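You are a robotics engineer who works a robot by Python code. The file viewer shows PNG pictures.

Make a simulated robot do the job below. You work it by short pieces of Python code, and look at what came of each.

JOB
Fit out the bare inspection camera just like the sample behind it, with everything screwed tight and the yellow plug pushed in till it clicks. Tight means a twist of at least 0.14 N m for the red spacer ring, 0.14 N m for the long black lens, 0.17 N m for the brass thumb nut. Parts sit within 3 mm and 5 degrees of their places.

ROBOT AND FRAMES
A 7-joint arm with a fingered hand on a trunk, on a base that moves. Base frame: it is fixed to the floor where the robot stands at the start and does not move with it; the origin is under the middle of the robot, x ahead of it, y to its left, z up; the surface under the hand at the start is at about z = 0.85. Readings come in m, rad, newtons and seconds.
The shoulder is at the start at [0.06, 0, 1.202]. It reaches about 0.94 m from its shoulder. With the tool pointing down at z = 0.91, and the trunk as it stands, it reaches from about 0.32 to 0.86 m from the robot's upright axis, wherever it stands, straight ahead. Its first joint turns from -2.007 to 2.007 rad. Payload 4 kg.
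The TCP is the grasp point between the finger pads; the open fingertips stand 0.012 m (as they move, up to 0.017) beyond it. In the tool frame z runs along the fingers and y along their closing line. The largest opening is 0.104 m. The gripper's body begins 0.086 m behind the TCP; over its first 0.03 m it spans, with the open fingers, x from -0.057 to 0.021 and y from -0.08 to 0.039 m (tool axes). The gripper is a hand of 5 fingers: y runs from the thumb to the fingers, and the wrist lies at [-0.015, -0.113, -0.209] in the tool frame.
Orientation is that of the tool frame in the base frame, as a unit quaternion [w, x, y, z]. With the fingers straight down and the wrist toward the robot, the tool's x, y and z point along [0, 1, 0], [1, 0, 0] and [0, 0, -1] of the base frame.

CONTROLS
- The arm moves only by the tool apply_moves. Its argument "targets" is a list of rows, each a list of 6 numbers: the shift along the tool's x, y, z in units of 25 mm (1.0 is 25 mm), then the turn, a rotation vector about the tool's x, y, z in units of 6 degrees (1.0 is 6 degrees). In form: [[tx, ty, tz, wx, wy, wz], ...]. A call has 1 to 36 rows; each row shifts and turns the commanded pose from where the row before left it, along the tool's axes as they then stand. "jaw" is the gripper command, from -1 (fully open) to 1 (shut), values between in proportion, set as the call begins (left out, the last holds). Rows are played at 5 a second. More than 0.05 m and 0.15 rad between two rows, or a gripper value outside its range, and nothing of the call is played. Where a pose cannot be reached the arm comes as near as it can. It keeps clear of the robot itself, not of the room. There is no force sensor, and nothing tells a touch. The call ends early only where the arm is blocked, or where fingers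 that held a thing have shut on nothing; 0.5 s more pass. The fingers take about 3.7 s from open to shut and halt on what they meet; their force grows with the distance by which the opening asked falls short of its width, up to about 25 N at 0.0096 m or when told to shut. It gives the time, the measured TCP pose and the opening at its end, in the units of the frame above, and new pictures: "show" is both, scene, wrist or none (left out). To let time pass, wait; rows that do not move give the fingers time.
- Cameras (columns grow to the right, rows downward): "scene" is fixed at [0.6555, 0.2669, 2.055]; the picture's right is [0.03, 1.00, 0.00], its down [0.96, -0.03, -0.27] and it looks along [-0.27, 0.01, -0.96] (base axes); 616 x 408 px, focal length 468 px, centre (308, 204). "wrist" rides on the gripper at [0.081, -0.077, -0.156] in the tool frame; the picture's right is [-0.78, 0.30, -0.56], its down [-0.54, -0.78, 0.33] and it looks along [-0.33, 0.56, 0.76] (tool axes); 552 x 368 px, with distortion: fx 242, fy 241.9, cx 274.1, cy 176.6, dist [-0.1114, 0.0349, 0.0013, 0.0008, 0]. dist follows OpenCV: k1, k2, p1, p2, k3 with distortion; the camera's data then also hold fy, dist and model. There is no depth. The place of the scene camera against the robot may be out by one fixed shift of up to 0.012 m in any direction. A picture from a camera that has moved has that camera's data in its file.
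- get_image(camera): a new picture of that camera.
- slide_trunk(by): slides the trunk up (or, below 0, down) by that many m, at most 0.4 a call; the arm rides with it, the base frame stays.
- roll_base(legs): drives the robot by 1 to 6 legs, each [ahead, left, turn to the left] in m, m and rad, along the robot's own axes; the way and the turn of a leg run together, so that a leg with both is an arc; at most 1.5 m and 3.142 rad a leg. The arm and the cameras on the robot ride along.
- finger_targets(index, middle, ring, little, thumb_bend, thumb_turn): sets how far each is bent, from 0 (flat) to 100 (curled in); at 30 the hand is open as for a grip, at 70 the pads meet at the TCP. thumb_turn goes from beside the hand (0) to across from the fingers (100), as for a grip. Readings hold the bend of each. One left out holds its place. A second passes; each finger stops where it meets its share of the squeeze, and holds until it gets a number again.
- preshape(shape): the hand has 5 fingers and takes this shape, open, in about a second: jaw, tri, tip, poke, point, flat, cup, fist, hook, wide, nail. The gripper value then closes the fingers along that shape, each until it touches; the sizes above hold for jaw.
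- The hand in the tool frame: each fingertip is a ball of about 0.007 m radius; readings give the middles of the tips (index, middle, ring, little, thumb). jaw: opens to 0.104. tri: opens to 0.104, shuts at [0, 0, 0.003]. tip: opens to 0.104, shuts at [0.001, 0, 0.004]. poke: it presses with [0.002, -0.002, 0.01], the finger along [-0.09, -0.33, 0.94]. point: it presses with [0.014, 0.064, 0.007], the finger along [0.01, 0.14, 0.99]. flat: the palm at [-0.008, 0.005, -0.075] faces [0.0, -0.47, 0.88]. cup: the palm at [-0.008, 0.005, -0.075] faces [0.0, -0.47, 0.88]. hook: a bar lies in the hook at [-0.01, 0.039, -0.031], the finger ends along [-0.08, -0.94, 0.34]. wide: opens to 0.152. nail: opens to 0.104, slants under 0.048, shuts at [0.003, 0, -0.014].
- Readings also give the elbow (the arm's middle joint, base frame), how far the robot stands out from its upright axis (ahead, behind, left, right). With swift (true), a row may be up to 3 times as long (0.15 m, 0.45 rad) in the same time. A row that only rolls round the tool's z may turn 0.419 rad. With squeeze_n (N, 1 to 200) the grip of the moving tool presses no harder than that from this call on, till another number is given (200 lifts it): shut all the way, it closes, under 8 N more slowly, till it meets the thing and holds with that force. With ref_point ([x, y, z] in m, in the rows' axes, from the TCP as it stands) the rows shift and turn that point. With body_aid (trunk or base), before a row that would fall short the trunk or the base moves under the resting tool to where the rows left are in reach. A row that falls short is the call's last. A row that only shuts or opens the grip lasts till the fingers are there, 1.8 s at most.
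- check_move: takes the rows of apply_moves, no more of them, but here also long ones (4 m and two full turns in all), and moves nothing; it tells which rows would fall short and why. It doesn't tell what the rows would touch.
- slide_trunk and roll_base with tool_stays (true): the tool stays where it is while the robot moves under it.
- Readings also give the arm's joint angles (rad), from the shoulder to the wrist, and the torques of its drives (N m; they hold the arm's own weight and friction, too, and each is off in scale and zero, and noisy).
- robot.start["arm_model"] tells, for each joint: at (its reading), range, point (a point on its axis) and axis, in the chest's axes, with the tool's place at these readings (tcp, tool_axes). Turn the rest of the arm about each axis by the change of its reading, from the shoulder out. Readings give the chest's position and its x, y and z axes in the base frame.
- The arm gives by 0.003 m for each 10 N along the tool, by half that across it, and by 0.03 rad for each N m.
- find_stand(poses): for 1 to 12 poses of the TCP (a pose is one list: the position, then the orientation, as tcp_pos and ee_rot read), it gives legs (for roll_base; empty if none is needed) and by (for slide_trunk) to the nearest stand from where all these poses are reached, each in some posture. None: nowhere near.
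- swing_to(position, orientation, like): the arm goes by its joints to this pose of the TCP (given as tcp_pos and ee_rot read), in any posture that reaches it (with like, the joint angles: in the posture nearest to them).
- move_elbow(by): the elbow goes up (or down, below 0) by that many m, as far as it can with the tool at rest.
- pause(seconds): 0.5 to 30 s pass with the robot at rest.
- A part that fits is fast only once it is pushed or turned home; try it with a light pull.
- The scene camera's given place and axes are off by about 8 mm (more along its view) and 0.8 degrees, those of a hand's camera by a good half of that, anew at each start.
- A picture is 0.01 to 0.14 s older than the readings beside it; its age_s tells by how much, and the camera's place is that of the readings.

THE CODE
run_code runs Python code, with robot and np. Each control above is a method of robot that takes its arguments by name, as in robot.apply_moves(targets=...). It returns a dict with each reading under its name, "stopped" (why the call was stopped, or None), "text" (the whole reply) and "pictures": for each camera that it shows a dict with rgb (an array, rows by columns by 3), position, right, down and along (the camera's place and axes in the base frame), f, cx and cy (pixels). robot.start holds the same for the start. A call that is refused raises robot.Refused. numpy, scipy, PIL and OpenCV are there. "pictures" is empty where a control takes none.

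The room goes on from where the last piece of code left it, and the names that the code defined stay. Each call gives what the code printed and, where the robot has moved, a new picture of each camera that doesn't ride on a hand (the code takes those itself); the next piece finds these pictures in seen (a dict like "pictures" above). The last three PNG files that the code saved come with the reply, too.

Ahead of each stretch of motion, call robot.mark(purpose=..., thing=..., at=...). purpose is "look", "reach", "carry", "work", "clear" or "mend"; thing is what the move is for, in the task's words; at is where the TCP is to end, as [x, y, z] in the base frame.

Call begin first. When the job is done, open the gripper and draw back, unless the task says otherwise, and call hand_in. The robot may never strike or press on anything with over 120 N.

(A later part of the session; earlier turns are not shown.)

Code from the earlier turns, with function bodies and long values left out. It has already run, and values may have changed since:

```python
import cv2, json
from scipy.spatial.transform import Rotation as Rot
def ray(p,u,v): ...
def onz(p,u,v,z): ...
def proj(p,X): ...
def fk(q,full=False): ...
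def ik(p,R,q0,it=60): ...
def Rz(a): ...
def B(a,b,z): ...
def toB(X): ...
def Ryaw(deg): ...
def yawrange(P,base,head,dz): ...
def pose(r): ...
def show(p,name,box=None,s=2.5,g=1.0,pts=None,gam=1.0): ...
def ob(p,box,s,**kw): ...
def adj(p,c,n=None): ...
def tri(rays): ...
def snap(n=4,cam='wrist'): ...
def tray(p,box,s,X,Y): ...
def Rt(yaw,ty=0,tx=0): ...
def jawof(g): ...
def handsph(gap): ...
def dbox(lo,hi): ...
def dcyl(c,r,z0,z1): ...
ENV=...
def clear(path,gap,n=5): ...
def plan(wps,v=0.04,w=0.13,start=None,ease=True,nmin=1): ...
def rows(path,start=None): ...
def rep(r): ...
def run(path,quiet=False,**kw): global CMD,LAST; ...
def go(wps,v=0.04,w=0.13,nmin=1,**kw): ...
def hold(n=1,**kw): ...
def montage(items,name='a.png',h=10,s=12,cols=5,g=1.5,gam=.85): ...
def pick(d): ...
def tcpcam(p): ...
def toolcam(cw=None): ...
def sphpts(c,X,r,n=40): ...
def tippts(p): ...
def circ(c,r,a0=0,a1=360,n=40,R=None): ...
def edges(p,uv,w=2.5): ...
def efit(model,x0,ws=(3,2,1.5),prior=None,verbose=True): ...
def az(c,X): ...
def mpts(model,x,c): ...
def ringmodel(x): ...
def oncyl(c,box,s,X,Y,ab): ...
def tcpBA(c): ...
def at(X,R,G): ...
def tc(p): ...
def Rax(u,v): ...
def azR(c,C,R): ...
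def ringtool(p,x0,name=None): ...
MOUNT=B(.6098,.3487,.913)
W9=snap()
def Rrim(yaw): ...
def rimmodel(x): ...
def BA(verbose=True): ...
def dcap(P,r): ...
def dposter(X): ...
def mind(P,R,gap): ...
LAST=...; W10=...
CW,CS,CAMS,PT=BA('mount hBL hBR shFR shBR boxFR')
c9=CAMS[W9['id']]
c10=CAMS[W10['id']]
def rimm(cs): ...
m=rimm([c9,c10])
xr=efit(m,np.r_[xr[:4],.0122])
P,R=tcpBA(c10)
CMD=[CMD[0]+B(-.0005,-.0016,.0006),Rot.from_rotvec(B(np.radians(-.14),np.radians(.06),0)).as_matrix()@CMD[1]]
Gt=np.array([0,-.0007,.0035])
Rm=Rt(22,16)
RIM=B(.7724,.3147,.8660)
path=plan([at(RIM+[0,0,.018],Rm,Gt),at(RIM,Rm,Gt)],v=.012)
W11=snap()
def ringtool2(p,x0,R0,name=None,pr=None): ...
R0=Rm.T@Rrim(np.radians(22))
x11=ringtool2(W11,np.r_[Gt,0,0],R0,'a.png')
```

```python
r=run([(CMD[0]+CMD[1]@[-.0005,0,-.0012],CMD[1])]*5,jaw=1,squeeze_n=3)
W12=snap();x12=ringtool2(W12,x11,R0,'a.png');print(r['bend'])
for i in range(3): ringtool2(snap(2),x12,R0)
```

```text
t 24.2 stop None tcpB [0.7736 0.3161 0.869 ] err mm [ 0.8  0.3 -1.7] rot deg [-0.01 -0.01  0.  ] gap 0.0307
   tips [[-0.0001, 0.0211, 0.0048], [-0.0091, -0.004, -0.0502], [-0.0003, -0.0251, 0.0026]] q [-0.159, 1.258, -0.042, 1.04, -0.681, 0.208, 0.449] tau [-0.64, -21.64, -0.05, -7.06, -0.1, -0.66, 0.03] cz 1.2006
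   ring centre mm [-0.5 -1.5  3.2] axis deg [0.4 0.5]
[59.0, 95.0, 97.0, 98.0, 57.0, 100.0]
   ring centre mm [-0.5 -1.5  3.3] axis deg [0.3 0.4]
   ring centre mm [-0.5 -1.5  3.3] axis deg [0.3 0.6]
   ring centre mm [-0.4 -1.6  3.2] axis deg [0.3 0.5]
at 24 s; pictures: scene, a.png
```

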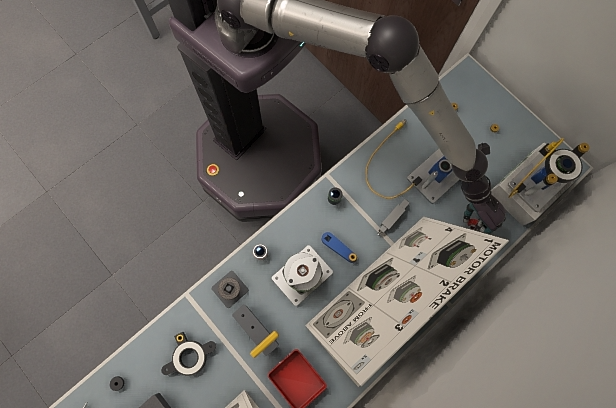

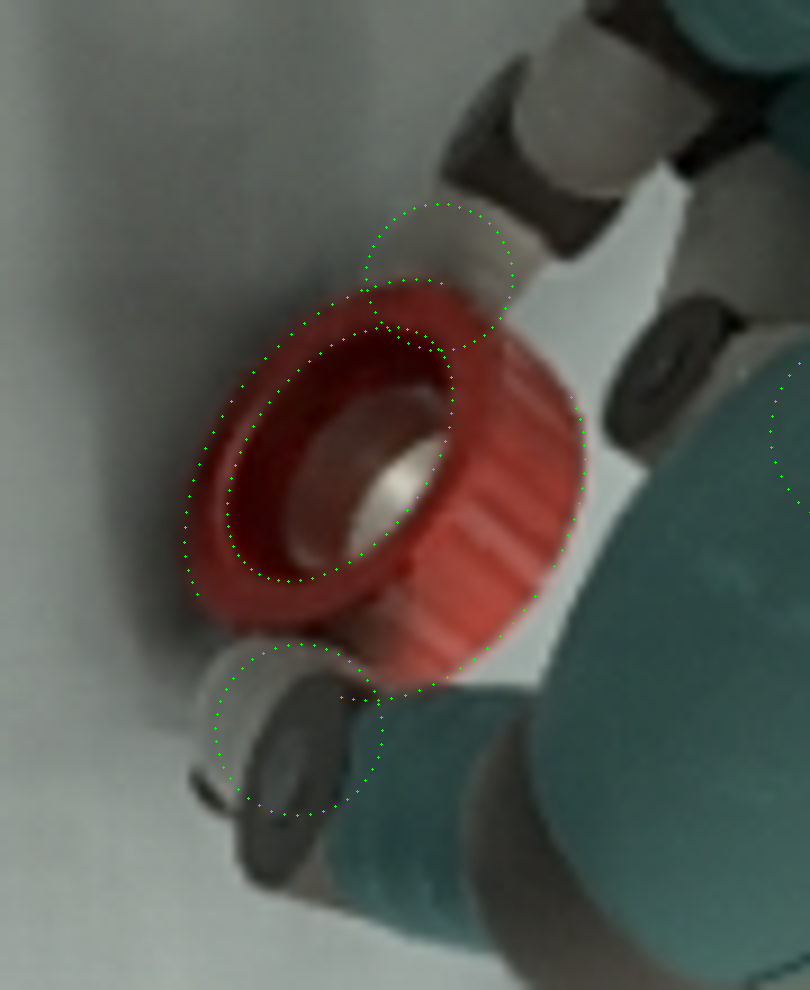

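```python
Gr=x12[:3].copy();C0=CMD[0]+CMD[1]@Gr;print(toB(C0))
C1=B(.752,.36,C0[2]+.0003);R1=Rt(-3,-30)
robot.mark(purpose='mend',thing='red spacer ring',at=at(C1,R1,Gr)[0].tolist())
path=plan([at(C0+[0,0,.004],Rt(21,14),Gr),at(C1+B(.002,-.004,.004),Rt(-1,-26),Gr),at(C1,R1,Gr)],v=.008,w=.09);clear(path,.04,4);print(len(path))
print(robot.check_move(targets=rows(path))['text'][:80])
run(path[:2]);xx=ringtool2(snap(2),x12,R0)
if np.linalg.norm(xx[:3]-Gr)<.002:
    run(path[2:]);W13=snap();x13=ringtool2(W13,xx,R0,'a.png');show(W13,'b.png',g=1.6)
```

```text
[0.7718 0.3139 0.8677]
  clear table (0.0043, 11, [-0.009, 0.027, 0.006])
  clear poster (0.0199, 11, [-0.041, -0.029, -0.112])
  clear studR (0.0245, 11, [-0.015, -0.082, -0.168])
  clear scable (0.0275, 0, [-0.003, 0.002, -0.093])
12
every row is in reach
fingertips at the last pose, as now bent (base frame): [[0
t 25.3 stop None tcpB [0.7731 0.3177 0.8742] err mm [ 0.7  1.3 -0.6] rot deg [-0.14  0.03  0.16] gap 0.0297
   tips [[-0.0001, 0.0211, 0.0048], [-0.0096, -0.0028, -0.0527], [-0.0003, -0.0251, 0.0026]] q [-0.086, 1.244, 0.054, 1.049, -0.639, 0.209, 0.426] tau [0.09, -21.89, 1.11, -7.27, -0.01, -0.84, 0.1] cz 1.2007
   ring centre mm [-0.1 -1.7  2.8] axis deg [0.2 1.4]
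t 28.0 stop None tcpB [0.7535 0.3589 0.8695] err mm [ 0.1  0.2 -1.5] rot deg [0.18 0.08 0.03] gap 0.0296
   tips [[-0.0001, 0.0211, 0.0048], [-0.0096, -0.0028, -0.0527], [-0.0003, -0.0251, 0.0026]] q [0.23, 1.319, 0.475, 1.171, -0.405, -0.01, 0.511] tau [-0.23, -20.68, 4.47, -5.66, 0.0, -1.14, -0.01] cz 1.2007
   ring centre mm [-0.3 -1.7  2.9] axis deg [0.7 1.7]
at 28 s; pictures: scene, a.png, b.png
```

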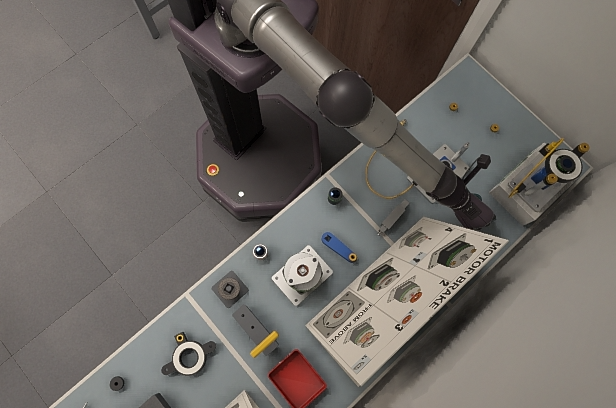

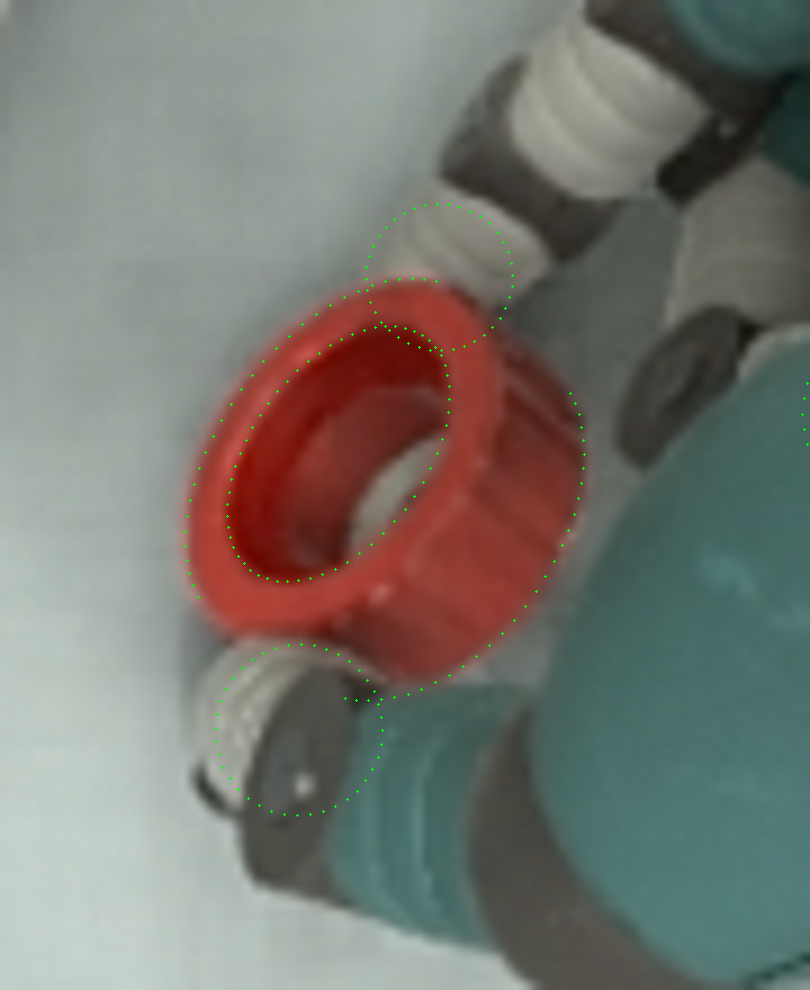

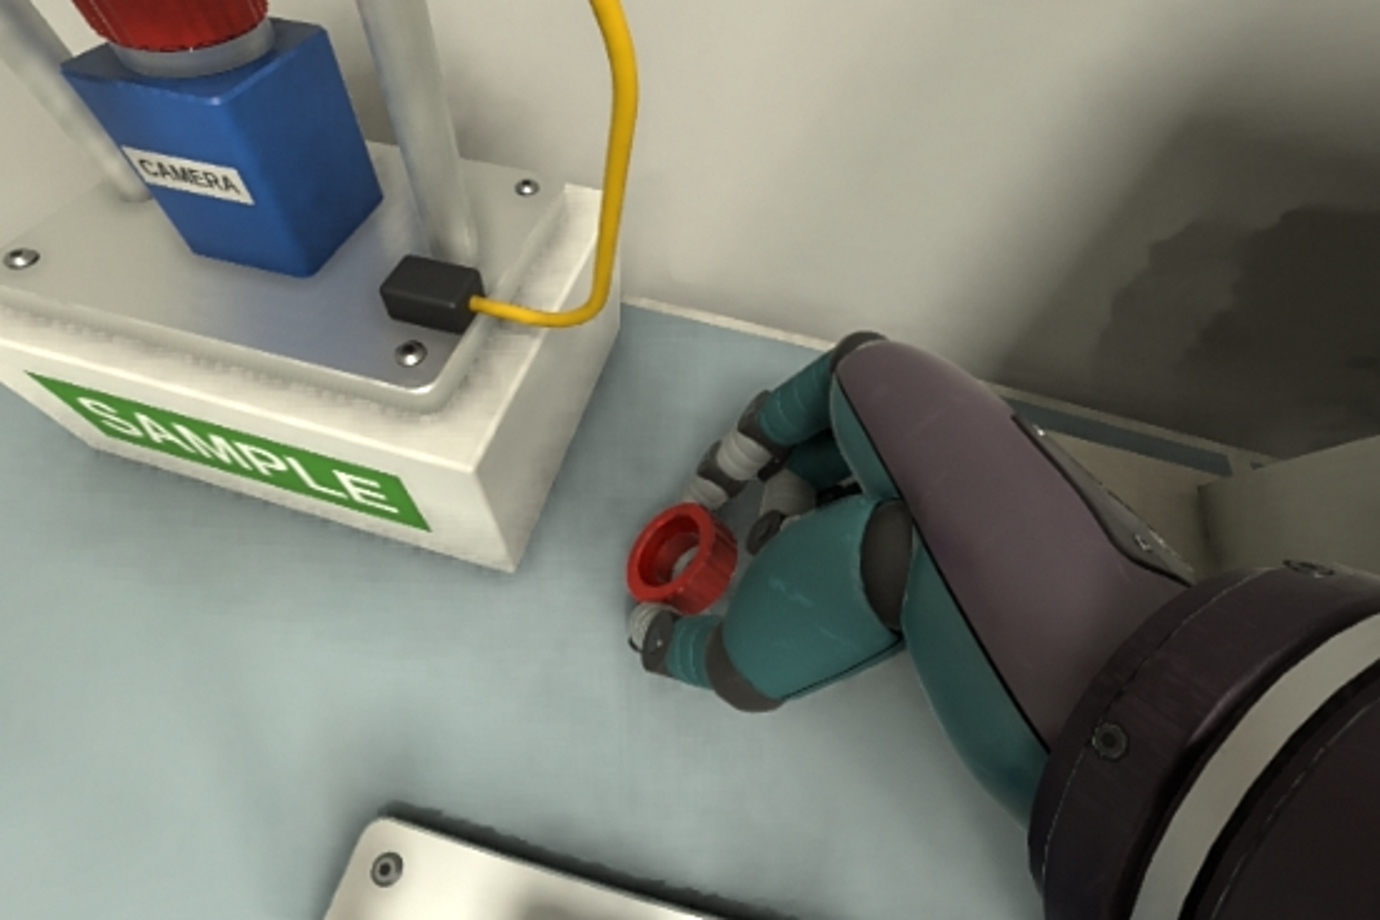

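```python
ob(W13,(0,0),2.5,hBL=(386,869),shFR=(411,352.5),shBR=(527,187),shFL=(20,258.5),boxFR=(514,573))
run([(CMD[0]+[0,0,-.0008],CMD[1])]*3,jaw=jawof(.052))
W14=snap(1);show(W14,'a.png',g=1.6)
```

```text
t 29.5 stop None tcpB [0.7536 0.3588 0.8697] err mm [ 0.1  0.1 -0.5] rot deg [0.18 0.08 0.03] gap 0.0519
   tips [[0.0008, 0.0334, 0.0039], [-0.0089, -0.0047, -0.0468], [0.0, -0.0343, 0.0031]] q [0.232, 1.318, 0.475, 1.171, -0.405, -0.01, 0.511] tau [-0.62, -20.21, 4.38, -5.79, -0.01, -1.01, 0.0] cz 1.2007
at 30 s; pictures: scene, a.png
```

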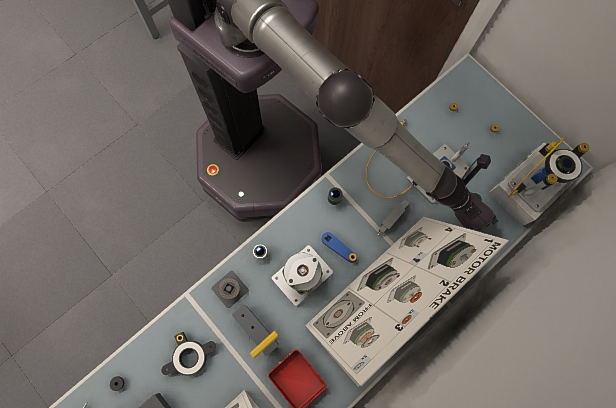

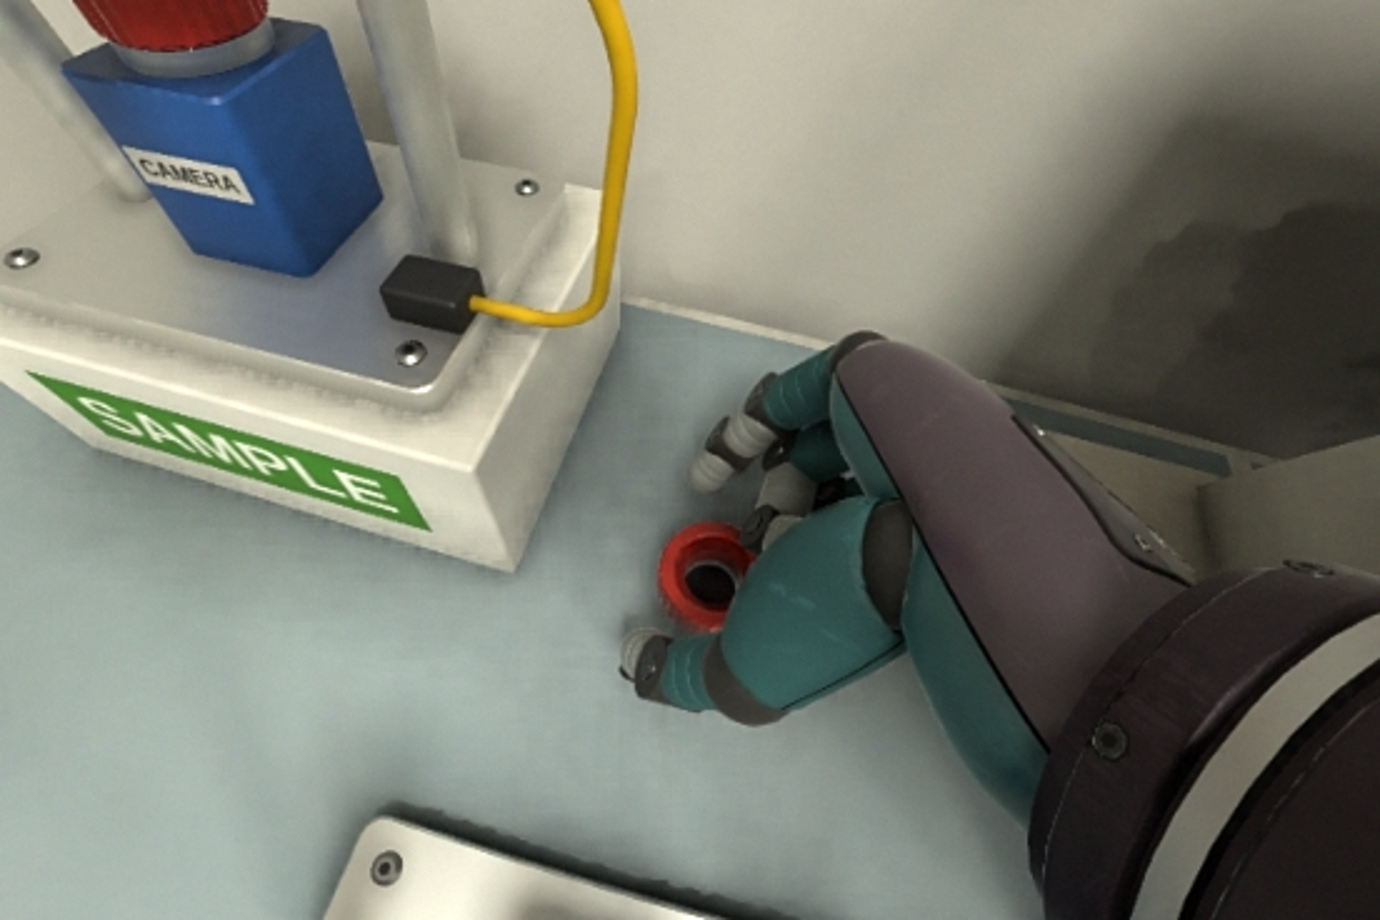

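```python
W14=snap()
ob(W14,(0,0),2.5,hBL=(386,868),shFR=(411,352.5),shBR=(527,187),shFL=(20,258.5),boxFR=(514,573))
CW,CS,CAMS,PT=BA('mount hBL shFL shFR shBR boxFR')
c=CAMS[W14['id']];g0=toB(onz(c,712/2.5,571/2.5,.866));print(g0)
m=lambda x:[(c,circ(B(x[0],x[1],.8662),.0178,-20,60)),(c,circ(B(x[0],x[1],.8662),.0127,-20,180))]
xx=efit(m,g0[:2]);show(W14,'b.png',(250,195,320,265),10,1.8,pts=mpts(m,xx,c))
P,R=tcpBA(c);print(toB(P-CMD[0])*1000)
Gt=np.array([0,-.0016,.0035]);Rg=Rt(0,12);RING=B(xx[0],xx[1],.8605)
robot.mark(purpose='mend',thing='red spacer ring',at=at(RING,Rg,Gt)[0].tolist())
path=plan([at(RING+[0,0,.005],Rt(0,7),Gt),at(RING,Rg,Gt)],v=.006,w=.13);clear(path,.052,4)
run(path);W15=snap();R0=Rg.T@Rt(0,0);x15=ringtool2(W15,np.r_[Gt,0,0],R0,'a.png')
```

```text
cw [ 0.0008 -0.0012 -0.0039 -0.0063 -0.0051  0.0061] [0.0009 0.001  0.0012 0.0021 0.0018 0.002 ] 
cs [-0.0036  0.0026  0.0018 -0.0059  0.0222 -0.0067]
hBL [0.6483 0.4124 0.8609] [0.001  0.0011 0.001 ] [0.1, 0.2, 0.2, 0.1, 0.2, 0.1, 0.1, 0.1]
mount [0.6099 0.3479 0.9169] [0.0011 0.0011 0.0012] [0.1, 0.3, 0.1]
shFR [0.7611 0.4404 0.9292] [0.0012 0.0014 0.0011] [0.2, 0.5, 0.2, 0.1, 0.1]
shBR [0.8377 0.4401 0.9303] [0.0013 0.0016 0.0011] [0.3, 0.3, 0.1, 0.1, 0.1]
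boxFR [0.7372 0.4137 0.8532] [0.0011 0.0013 0.0013] [0.3, 0.0, 0.7, 0.7, 0.2, 0.3]
shFL [0.7591 0.5674 0.9305] [0.0012 0.0014 0.0009] [0.1, 0.2, 0.2, 0.2, 0.2, 0.1, 0.1]
[0.751  0.3487 0.866 ]
fit [0.751  0.3485] rms 0.24 79
[-0.8524  0.5781  0.5506]
  clear table (0.0002, 6, [0.009, 0.033, 0.005])
  clear scable (0.0087, 6, [-0.003, 0.002, -0.093])
  clear poster (0.0235, 0, [-0.041, -0.029, -0.112])
  clear studR (0.0258, 0, [-0.015, -0.082, -0.168])
t 31.4 stop None tcpB [0.7534 0.3506 0.8639] err mm [ 0.8  1.3 -0. ] rot deg [ 0.28 -0.15  0.23] gap 0.0519
   tips [[0.0008, 0.0334, 0.0039], [-0.0089, -0.0047, -0.0468], [0.0, -0.0343, 0.0031]] q [-0.387, 1.312, -0.3, 0.979, -0.447, 0.396, 0.831] tau [-0.88, -21.1, -1.85, -6.99, -0.35, -0.29, 0.08] cz 1.2028
   ring centre mm [-2.6 -1.5  4. ] axis deg [-0.1 -0.7]
at 31 s; pictures: scene, b.png, a.png
```

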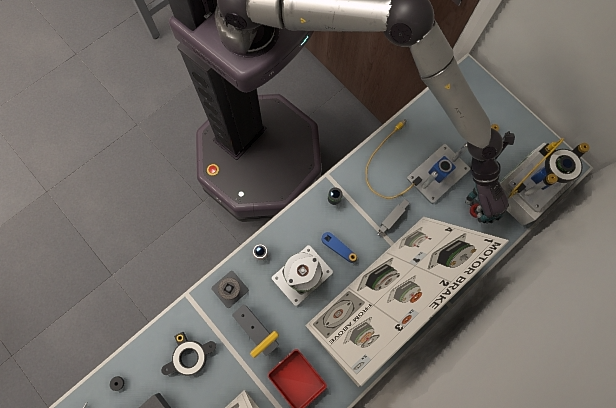

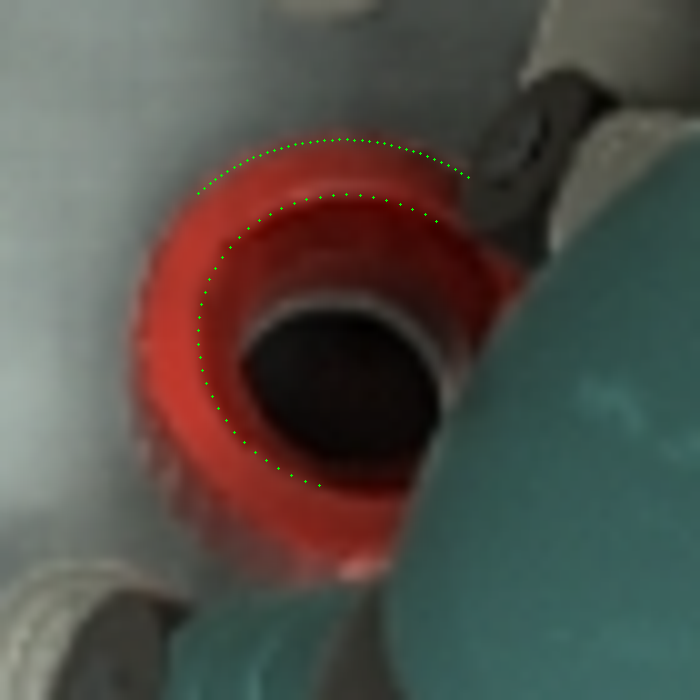

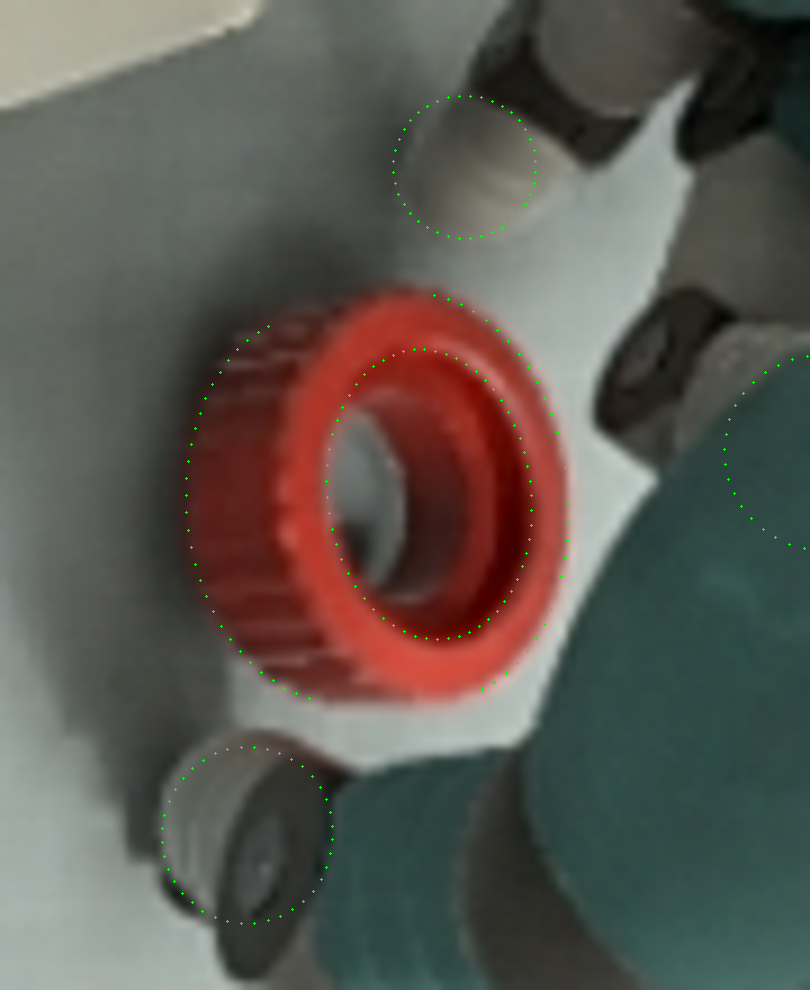

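```python
r=run([(CMD[0]+CMD[1]@[-.0024,0,.0004],CMD[1])]*5,jaw=1,squeeze_n=4)
x16=ringtool2(snap(),np.r_[Gt,0,0],R0,'a.png')
if abs(x16[0])<.0016:
    robot.mark(purpose='carry',thing='red spacer ring',at=(MOUNT+[0,0,.017]).tolist())
    go([(CMD[0]+B(-.003,-.003,.012),CMD[1])],v=.008)
    x17=ringtool2(snap(),x16,R0,'b.png')
```

```text
t 32.9 stop None tcpB [0.7532 0.3478 0.8635] err mm [ 0.6  0.9 -0.5] rot deg [0.19 0.06 0.2 ] gap 0.0276
   tips [[0.0001, 0.0197, 0.0045], [-0.0078, -0.0031, -0.0522], [0.0002, -0.0246, 0.0032]] q [-0.387, 1.309, -0.304, 0.991, -0.447, 0.387, 0.831] tau [-0.62, -21.6, -1.88, -7.08, -0.27, -0.33, 0.0] cz 1.2028
   ring centre mm [ 1.4 -2.2  1.1] axis deg [0.4 0.4]
t 33.9 stop None tcpB [0.7509 0.345  0.8756] err mm [ 1.3  1.2 -0.4] rot deg [0.29 0.11 0.2 ] gap 0.0272
   tips [[-0.0005, 0.021, 0.0036], [-0.0083, -0.0028, -0.0548], [-0.0002, -0.0246, 0.0036]] q [-0.389, 1.272, -0.304, 1.026, -0.449, 0.384, 0.822] tau [-0.83, -21.83, -1.74, -6.86, -0.24, -0.3, 0.02] cz 1.2028
   ring centre mm [ 1.  -1.7  2.1] axis deg [-0.8 -0.6]
at 34 s; pictures: scene, a.png, b.png
```

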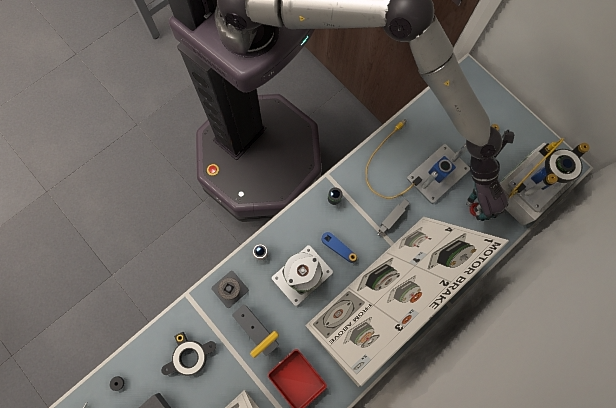

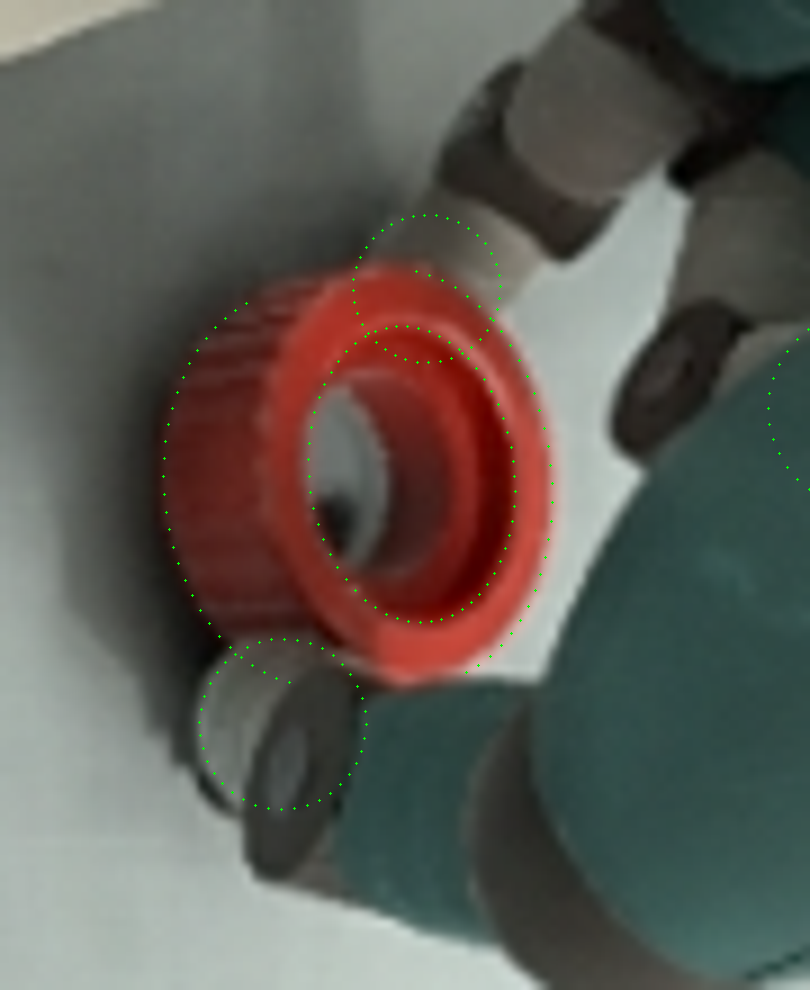

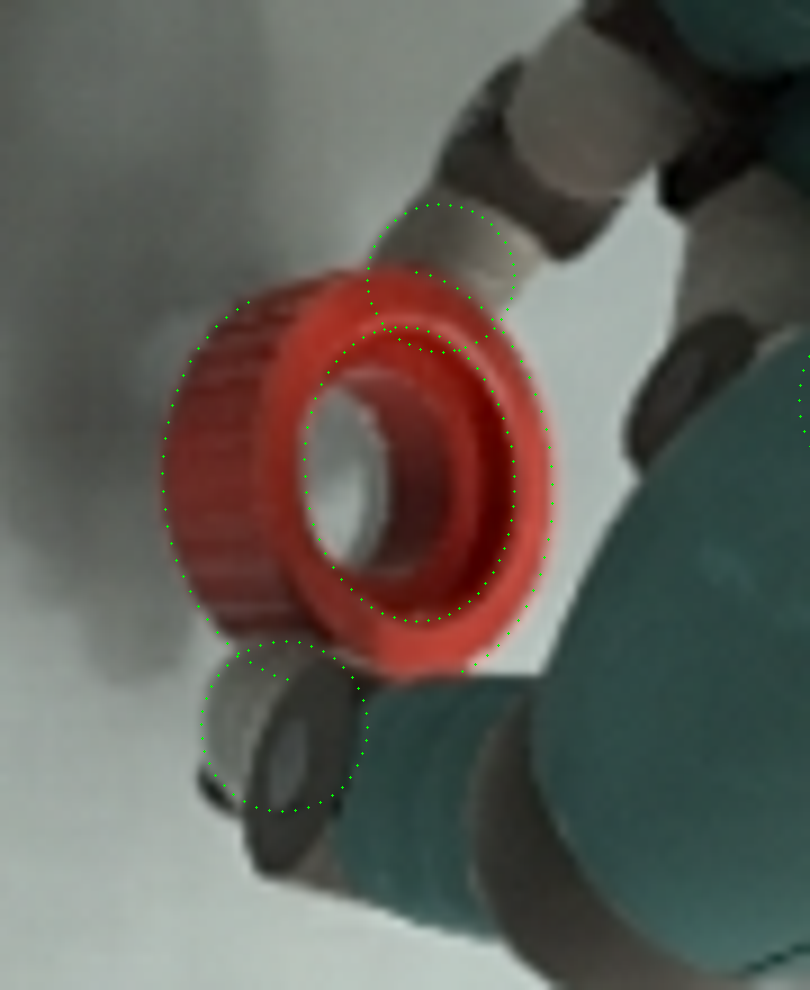

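```python
handsph_tri=handsph
def handsph_tip(gap):
    h=gap/2+.007;pip=0.041+(h-.024)*0.46;tm=-0.03-(h-.024)*.5
    ch=[[(0,h,.004,.007),(.002,h+.009,-.007,.008),(.006,pip,-.03,.009),(.012,.025,-.075,.012)],
        [(-.009,-.004,-.05,.007),(-.01,.003,-.031,.008),(-.011,.031,-.029,.009),(-.012,.026,-.075,.013)],
        [(-.025,-.007,-.05,.007),(-.027,-.002,-.036,.008),(-.029,.025,-.026,.009),(-.031,.024,-.078,.012)],
        [(-.037,-.009,-.053,.007),(-.04,-.004,-.041,.008),(-.044,.017,-.036,.008),(-.047,.014,-.08,.012),(-.04,-.04,-.12,.018)],
        [(0,-h,.004,.007),(0,(tm-h)/2-.002,-.02,.009),(0,tm,-.05,.012),(0,-.035,-.095,.02)],
        [(-.002,.015,-.085,.018),(-.005,-.05,-.125,.026)],[(-.03,.012,-.085,.018),(-.025,-.05,-.125,.026)],
        [(-.015,-.062,-.141,.04),(-.015,-.113,-.209,.045)],[(.02,-.08,-.165,.01),(.081,-.08,-.162,.022)]]
    S=[]
    for c in ch:
        c=np.array(c)
        for i in range(len(c)-1): S+=list(np.linspace(c[i],c[i+1],6))
    return np.array(S)
handsph=handsph_tip
MOUNT=B(.6099,.3479,.9168)
for y in range(100,-110,-10): print(y,mind(*at(MOUNT+[0,0,.008],Rt(y,12),Gt),.032),mind(*at(MOUNT+[0,0,.008],Rt(y,12),Gt),.046))
Gr=np.array([.0009,-.0018,.002])
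path=plan([at(B(.715,.342,.925),Rt(3,12),Gr),at(B(.66,.346,.952),Rt(20,12),Gr),at(MOUNT+[0,0,.032],Rt(50,12),Gr)],v=.02,w=.1);clear(path,.034,4);print(len(path))
```

```text
100 (np.float64(0.006), 'body') (np.float64(0.007), 'postL')
90 (np.float64(0.005), 'postL') (np.float64(0.002), 'postL')
80 (np.float64(-0.0), 'postL') (np.float64(-0.003), 'postL')
70 (np.float64(-0.001), 'postL') (np.float64(-0.004), 'postL')
60 (np.float64(0.002), 'postL') (np.float64(0.0), 'postL')
50 (np.float64(0.006), 'postL') (np.float64(0.006), 'postL')
40 (np.float64(0.006), 'body') (np.float64(0.006), 'body')
30 (np.float64(0.006), 'body') (np.float64(0.007), 'body')
20 (np.float64(0.006), 'body') (np.float64(0.008), 'body')
10 (np.float64(0.006), 'body') (np.float64(0.009), 'body')
0 (np.float64(0.006), 'body') (np.float64(0.009), 'body')
-10 (np.float64(0.006), 'body') (np.float64(0.009), 'body')
-20 (np.float64(0.006), 'body') (np.float64(0.008), 'body')
-30 (np.float64(0.006), 'body') (np.float64(0.007), 'body')
-40 (np.float64(0.006), 'body') (np.float64(0.006), 'body')
-50 (np.float64(0.006), 'body') (np.float64(0.006), 'body')
-60 (np.float64(0.006), 'body') (np.float64(0.007), 'body')
-70 (np.float64(0.006), 'body') (np.float64(0.008), 'body')
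-80 (np.float64(0.006), 'body') (np.float64(0.007), 'postR')
-90 (np.float64(0.004), 'postR') (np.float64(0.002), 'postR')
-100 (np.float64(-0.001), 'postR') (np.float64(-0.004), 'postR')
  clear scable (0.004, 1, [0.012, 0.025, -0.075])
  clear studL (0.0134, 12, [0.007, 0.038, -0.039])
  clear postL (0.0158, 12, [0.004, 0.038, -0.021])
  clear table (0.0257, 0, [0.0, 0.024, 0.004])
13
at 34 s; pictures: none, as the robot has not moved
```

```python
path=plan([at(B(.712,.338,.90),Rt(2,12),Gr),at(B(.665,.345,.948),Rt(18,12),Gr),at(MOUNT+[0,0,.032],Rt(48,12),Gr)],v=.02,w=.1);clear(path,.034,3)
run(path[:5]);xx=ringtool2(snap(2),x17,R0)
if abs(xx[0]-x17[0])<.001 and not LAST['stopped']:
    run(path[5:]);W18=snap();x18=ringtool2(W18,xx,R0,'a.png');show(W18,'b.png',g=1.6)
```

```text
clear scable (0.0104, 0, [0.012, 0.025, -0.075])
  clear studL (0.0145, 11, [0.007, 0.038, -0.039])
  clear postL (0.0171, 11, [0.004, 0.038, -0.021])
t 35.5 stop None tcpB [0.6812 0.3421 0.9416] err mm [-0.2 -0.4  0.9] rot deg [ 0.06 -0.31  0.14] gap 0.0268
   tips [[-0.0005, 0.021, 0.0036], [-0.0083, -0.0028, -0.0548], [-0.0002, -0.0246, 0.0036]] q [-0.438, 0.969, -0.293, 1.449, -0.538, 0.164, 0.702] tau [-0.1, -19.0, -1.5, -6.26, -0.16, -0.37, 0.0] cz 1.2028
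   ring centre mm [ 0.9 -1.6  2.1] axis deg [-0.7 -0.3]
t 37.6 stop None tcpB [0.6127 0.3503 0.9513] err mm [1.2 1.4 0.4] rot deg [ 0.05  0.18 -0.24] gap 0.0282
   tips [[-0.0005, 0.021, 0.0036], [-0.0083, -0.0028, -0.0548], [0.0017, -0.0248, 0.0038]] q [0.01, 0.82, 0.227, 1.717, -0.941, -0.047, 0.283] tau [-0.07, -15.97, 2.48, -5.77, 0.07, -0.69, 0.04] cz 1.203
   ring centre mm [ 1.7 -1.3  1.7] axis deg [-0.8 -0.5]
at 38 s; pictures: scene, a.png, b.png
```

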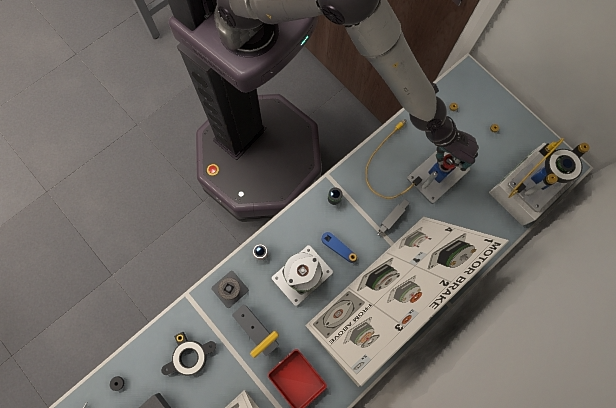

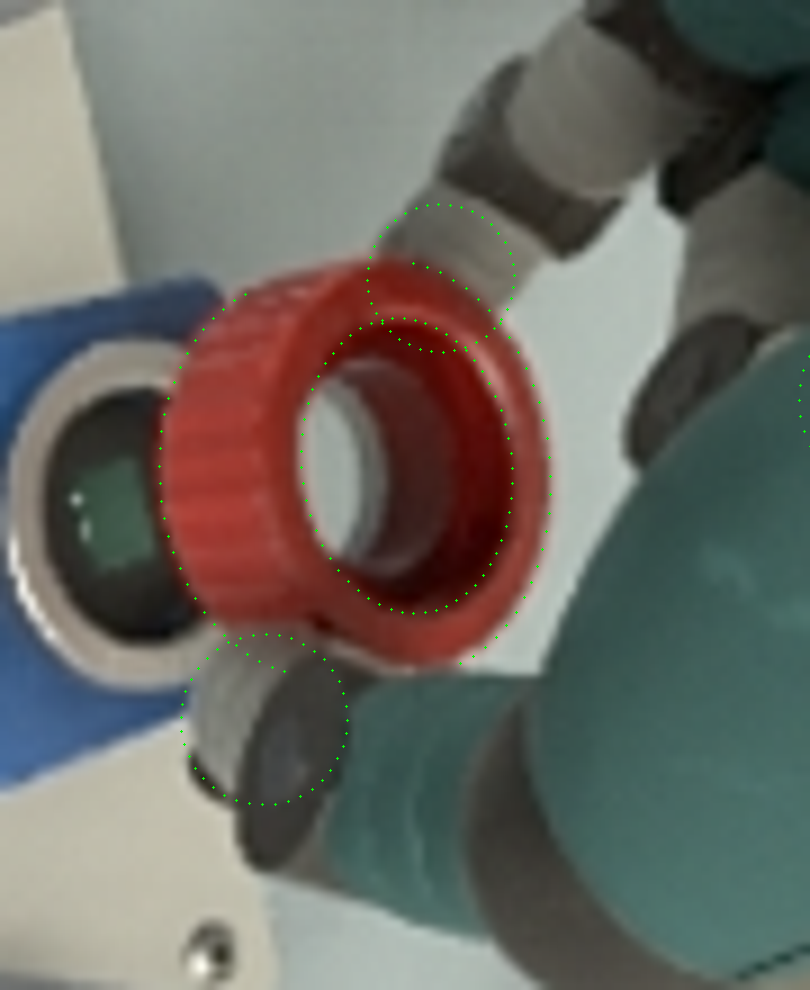

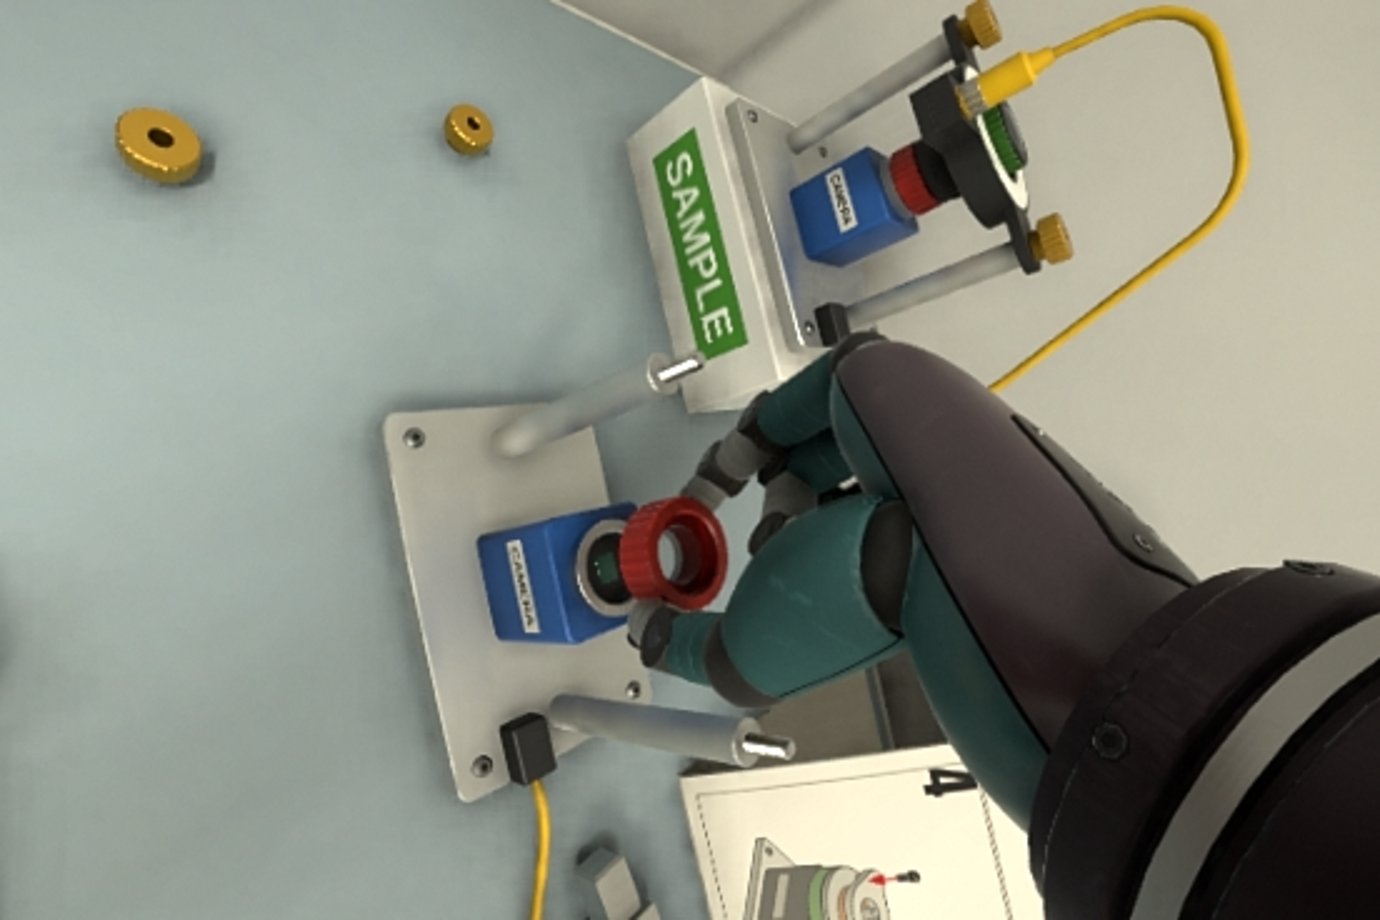

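```python
montage([(W18,n) for n in 'hFL hFR hBR nut1 nut2 tipL tipR shFL shFR'.split()],h=12,s=10)
```

```text
at 38 s; pictures: a.png
```

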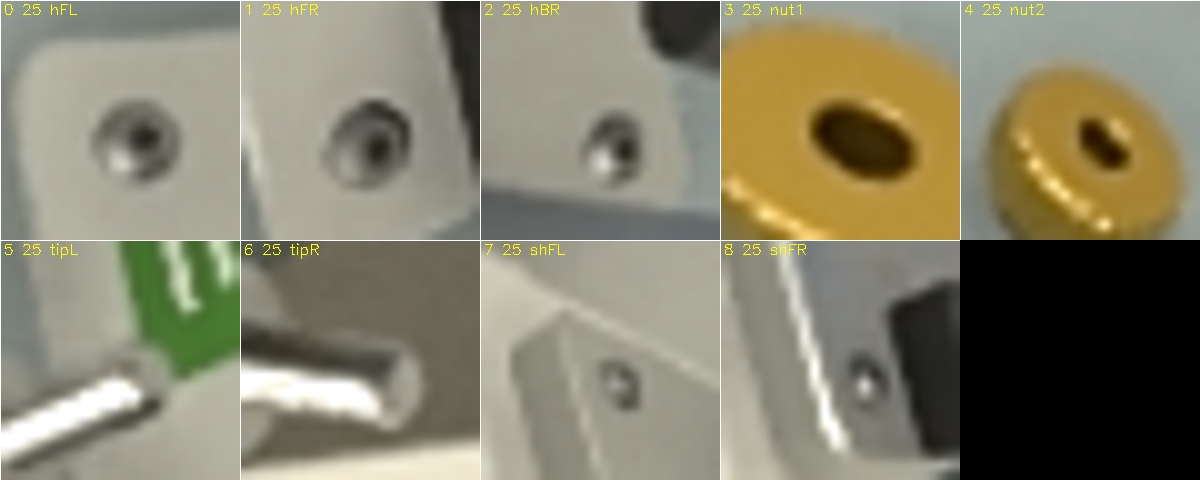

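```python
pick({0:(137,140),1:(370,144),2:(613,149),3:(863,140),4:(1106,141),5:(150,372),6:(401,386),7:(621,383),8:(867,381)})
CW,CS,CAMS,PT=BA('mount hFL hFR hBL hBR tipL tipR postL postR nut1 nut2')
c18=CAMS[W18['id']];c9=CAMS[W9['id']]
def mm(x):
    C=B(*x[:3]);a=az(c18,C)
    return [(c9,circ(C,x[3])),(c18,circ(C,x[3],a-85,a+100)),(c18,circ(C,x[4],a-85,a+90)),(c9,circ(C,x[4],0,170))]
xm=efit(mm,[.6099,.3479,.9168,.0127,.017])
show(W18,'a.png',(215,190,275,260),12,1.6,pts=mpts(mm,xm,c18))
P,R=tcpBA(c18);print(toB(P-CMD[0])*1000,np.degrees(toB(Rot.from_matrix(R@CMD[1].T).as_rotvec())))
x18=ringtool2(W18,x18,R0)
print('ring centre',toB(P+R@x18[:3]),'axis',toB(R@R0@Rax(*x18[3:])[:,2]))
```

```text
cw [ 0.0006 -0.0012 -0.0039 -0.0052 -0.0047  0.0055] [0.0008 0.0009 0.001  0.002  0.0017 0.0019] 
cs [-0.003   0.0012  0.0014 -0.0072  0.0218 -0.0073]
hFL [0.5706 0.4119 0.8608] [0.0008 0.001  0.001 ] [0.1, 0.2, 0.2, 0.1, 0.2]
hBL [0.6484 0.4125 0.8609] [0.0009 0.001  0.0008] [0.1, 0.2, 0.2, 0.1, 0.2, 0.2, 0.1, 0.1]
hBR [0.649  0.2846 0.8607] [0.001  0.001  0.0011] [0.0, 0.8, 0.3, 0.0, 0.4]
hFR [0.5715 0.2839 0.8602] [0.001  0.001  0.0013] [0.1, 0.4, 0.1, 0.2]
mount [0.6099 0.348  0.917 ] [0.001  0.001  0.0011] [0.1, 0.3, 0.2]
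tipL [0.6092 0.4059 0.9776] [0.0009 0.001  0.0008] [0.8, 0.1, 0.1, 0.1, 0.2]
tipR [0.6099 0.29   0.9773] [0.001 0.001 0.001] [0.2, 0.9, 0.3, 0.3]
nut1 [0.4992 0.5202 0.8649] [0.0008 0.001  0.0006] [0.3, 0.3, 0.2, 0.0, 0.2]
postL [0.6096 0.406  0.9609] [0.001 0.001 0.001] [0.1, 0.5, 0.2, 0.1]
postR [0.61   0.29   0.9623] [0.0011 0.001  0.0011] [0.3, 0.2, 0.0]
nut2 [0.62   0.5603 0.8654] [0.0009 0.0011 0.0006] [0.2, 0.2, 0.1, 0.1, 0.0, 0.2, 0.1]
fit [0.61   0.3478 0.917  0.0128 0.017 ] rms 0.21 160
[ 0.2488  0.4629 -0.0109] [-0.0022  0.1437 -0.2693]
   ring centre mm [ 1.9 -1.1  1.7] axis deg [-0.7 -0.6]
ring centre [0.6098 0.3496 0.9489] axis [ 0.0128  0.002  -0.9999]
at 38 s; pictures: a.png
```

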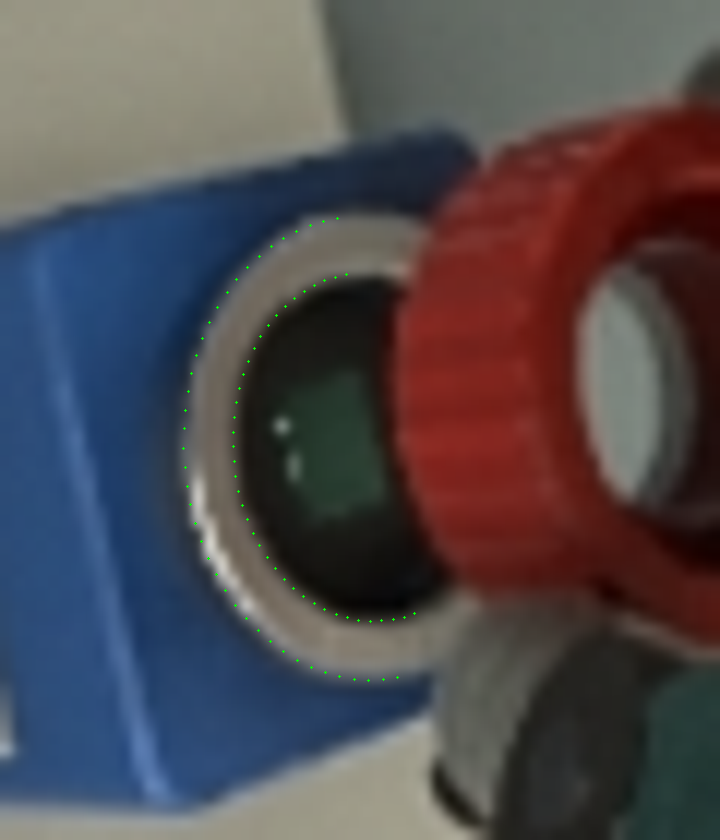

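```python
HM=np.zeros((368,552),np.uint8);cv2.fillPoly(HM,[(np.array([(605,620),(610,500),(665,440),(740,345),(870,320),(1020,395),(1200,560),(1380,550),(1380,920),(1015,920),(895,680),(760,745),(610,720)])/2.5).astype(np.int32)],1)
OCC=['postL','postR','body','samp_parts','gland']
ENV['gland']=dbox([.579,.274,.85],[.593,.296,.873])
SP=[dbox([.78,.484,.92],[.82,.524,1.04]),dcyl([.799,.446],.007,.92,1.05),dcyl([.799,.562],.007,.92,1.05),dbox([.768,.43,.92],[.783,.452,.943])]
LAND={n:.0034 for n in 'hFL hFR hBL hBR shFL shFR shBR'.split()};LAND.update(nut1=.003,nut2=.003)
def visible(c,X):
    if (X-c['position'])@c['along']<.04: return False
    d=X-c['position']
    if d@c['along']/np.linalg.norm(d)<.5: return False
    u,v=proj(c,X)[0]
    if not(8<u<544 and 8<v<360) or HM[int(v),int(u)]: return False
    Q=toB(X+np.outer(np.linspace(.02,1,120),c['position']-X))
    return all(f(Q).min()>.004 for f in [ENV[n] for n in OCC if n in ENV]+SP)
def locate(p,name=None,verbose=True):
    c0=adj(p,CW);ns=[n for n in LAND if visible(c0,PT[n])]
    def m(x):
        c=adj(p,CW,x);return [(c,circ(PT[n]-[0,0,.0003*(n[0]!='n')],LAND[n],n=16)) for n in ns]
    x=efit(m,np.zeros(6),ws=(3,2.5,1.5,1.2),prior=[.0015]*3+[.003]*3,verbose=False);c=adj(p,CW,x)
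    if name: show(p,name,g=1.6,pts=mpts(m,x,c))
    P,R=tcpBA(c)
    if verbose: print('   located by',ns,'off cmd mm',(toB(P-CMD[0])*1000).round(1),np.degrees(toB(Rot.from_matrix(R@CMD[1].T).as_rotvec())).round(2))
    return c,P,R
MOUNT=B(.6099,.3479,.917)
Gr=np.array([.0015,-.0011,.002])
CMD[0]=CMD[0]+B(.0003,.0005,0)
go([at(MOUNT+[0,0,.0135],Rt(48,12,.5),Gr)],v=.008)
W19=snap();c,P,R=locate(W19,'a.png');x19=ringtool2(W19,x18,R0,'b.png')
print('ring centre',toB(P+R@x19[:3]),'axis',toB(R@R0@Rax(*x19[3:])[:,2]))
```

```text
t 38.8 stop None tcpB [0.6116 0.3485 0.9332] err mm [0.1 0.5 0.4] rot deg [ 0.41 -0.15 -0.14] gap 0.0276
   tips [[-0.0005, 0.021, 0.0036], [-0.0083, -0.0028, -0.0548], [0.0004, -0.0254, 0.0043]] q [-0.047, 0.852, 0.145, 1.716, -0.902, -0.108, 0.278] tau [-0.99, -16.16, 1.42, -5.53, 0.2, -0.83, 0.0] cz 1.203
   located by ['hFL', 'hFR', 'shFL', 'shFR', 'shBR', 'nut1', 'nut2'] off cmd mm [-1.5 -0.6  0.9] [ 0.43 -0.06 -0.33]
   ring centre mm [ 2.2 -1.7  0.9] axis deg [-0.5  0.1]
ring centre [0.6073 0.3475 0.9323] axis [-0.0002  0.0078 -1.    ]
at 39 s; pictures: scene, a.png, b.png
```

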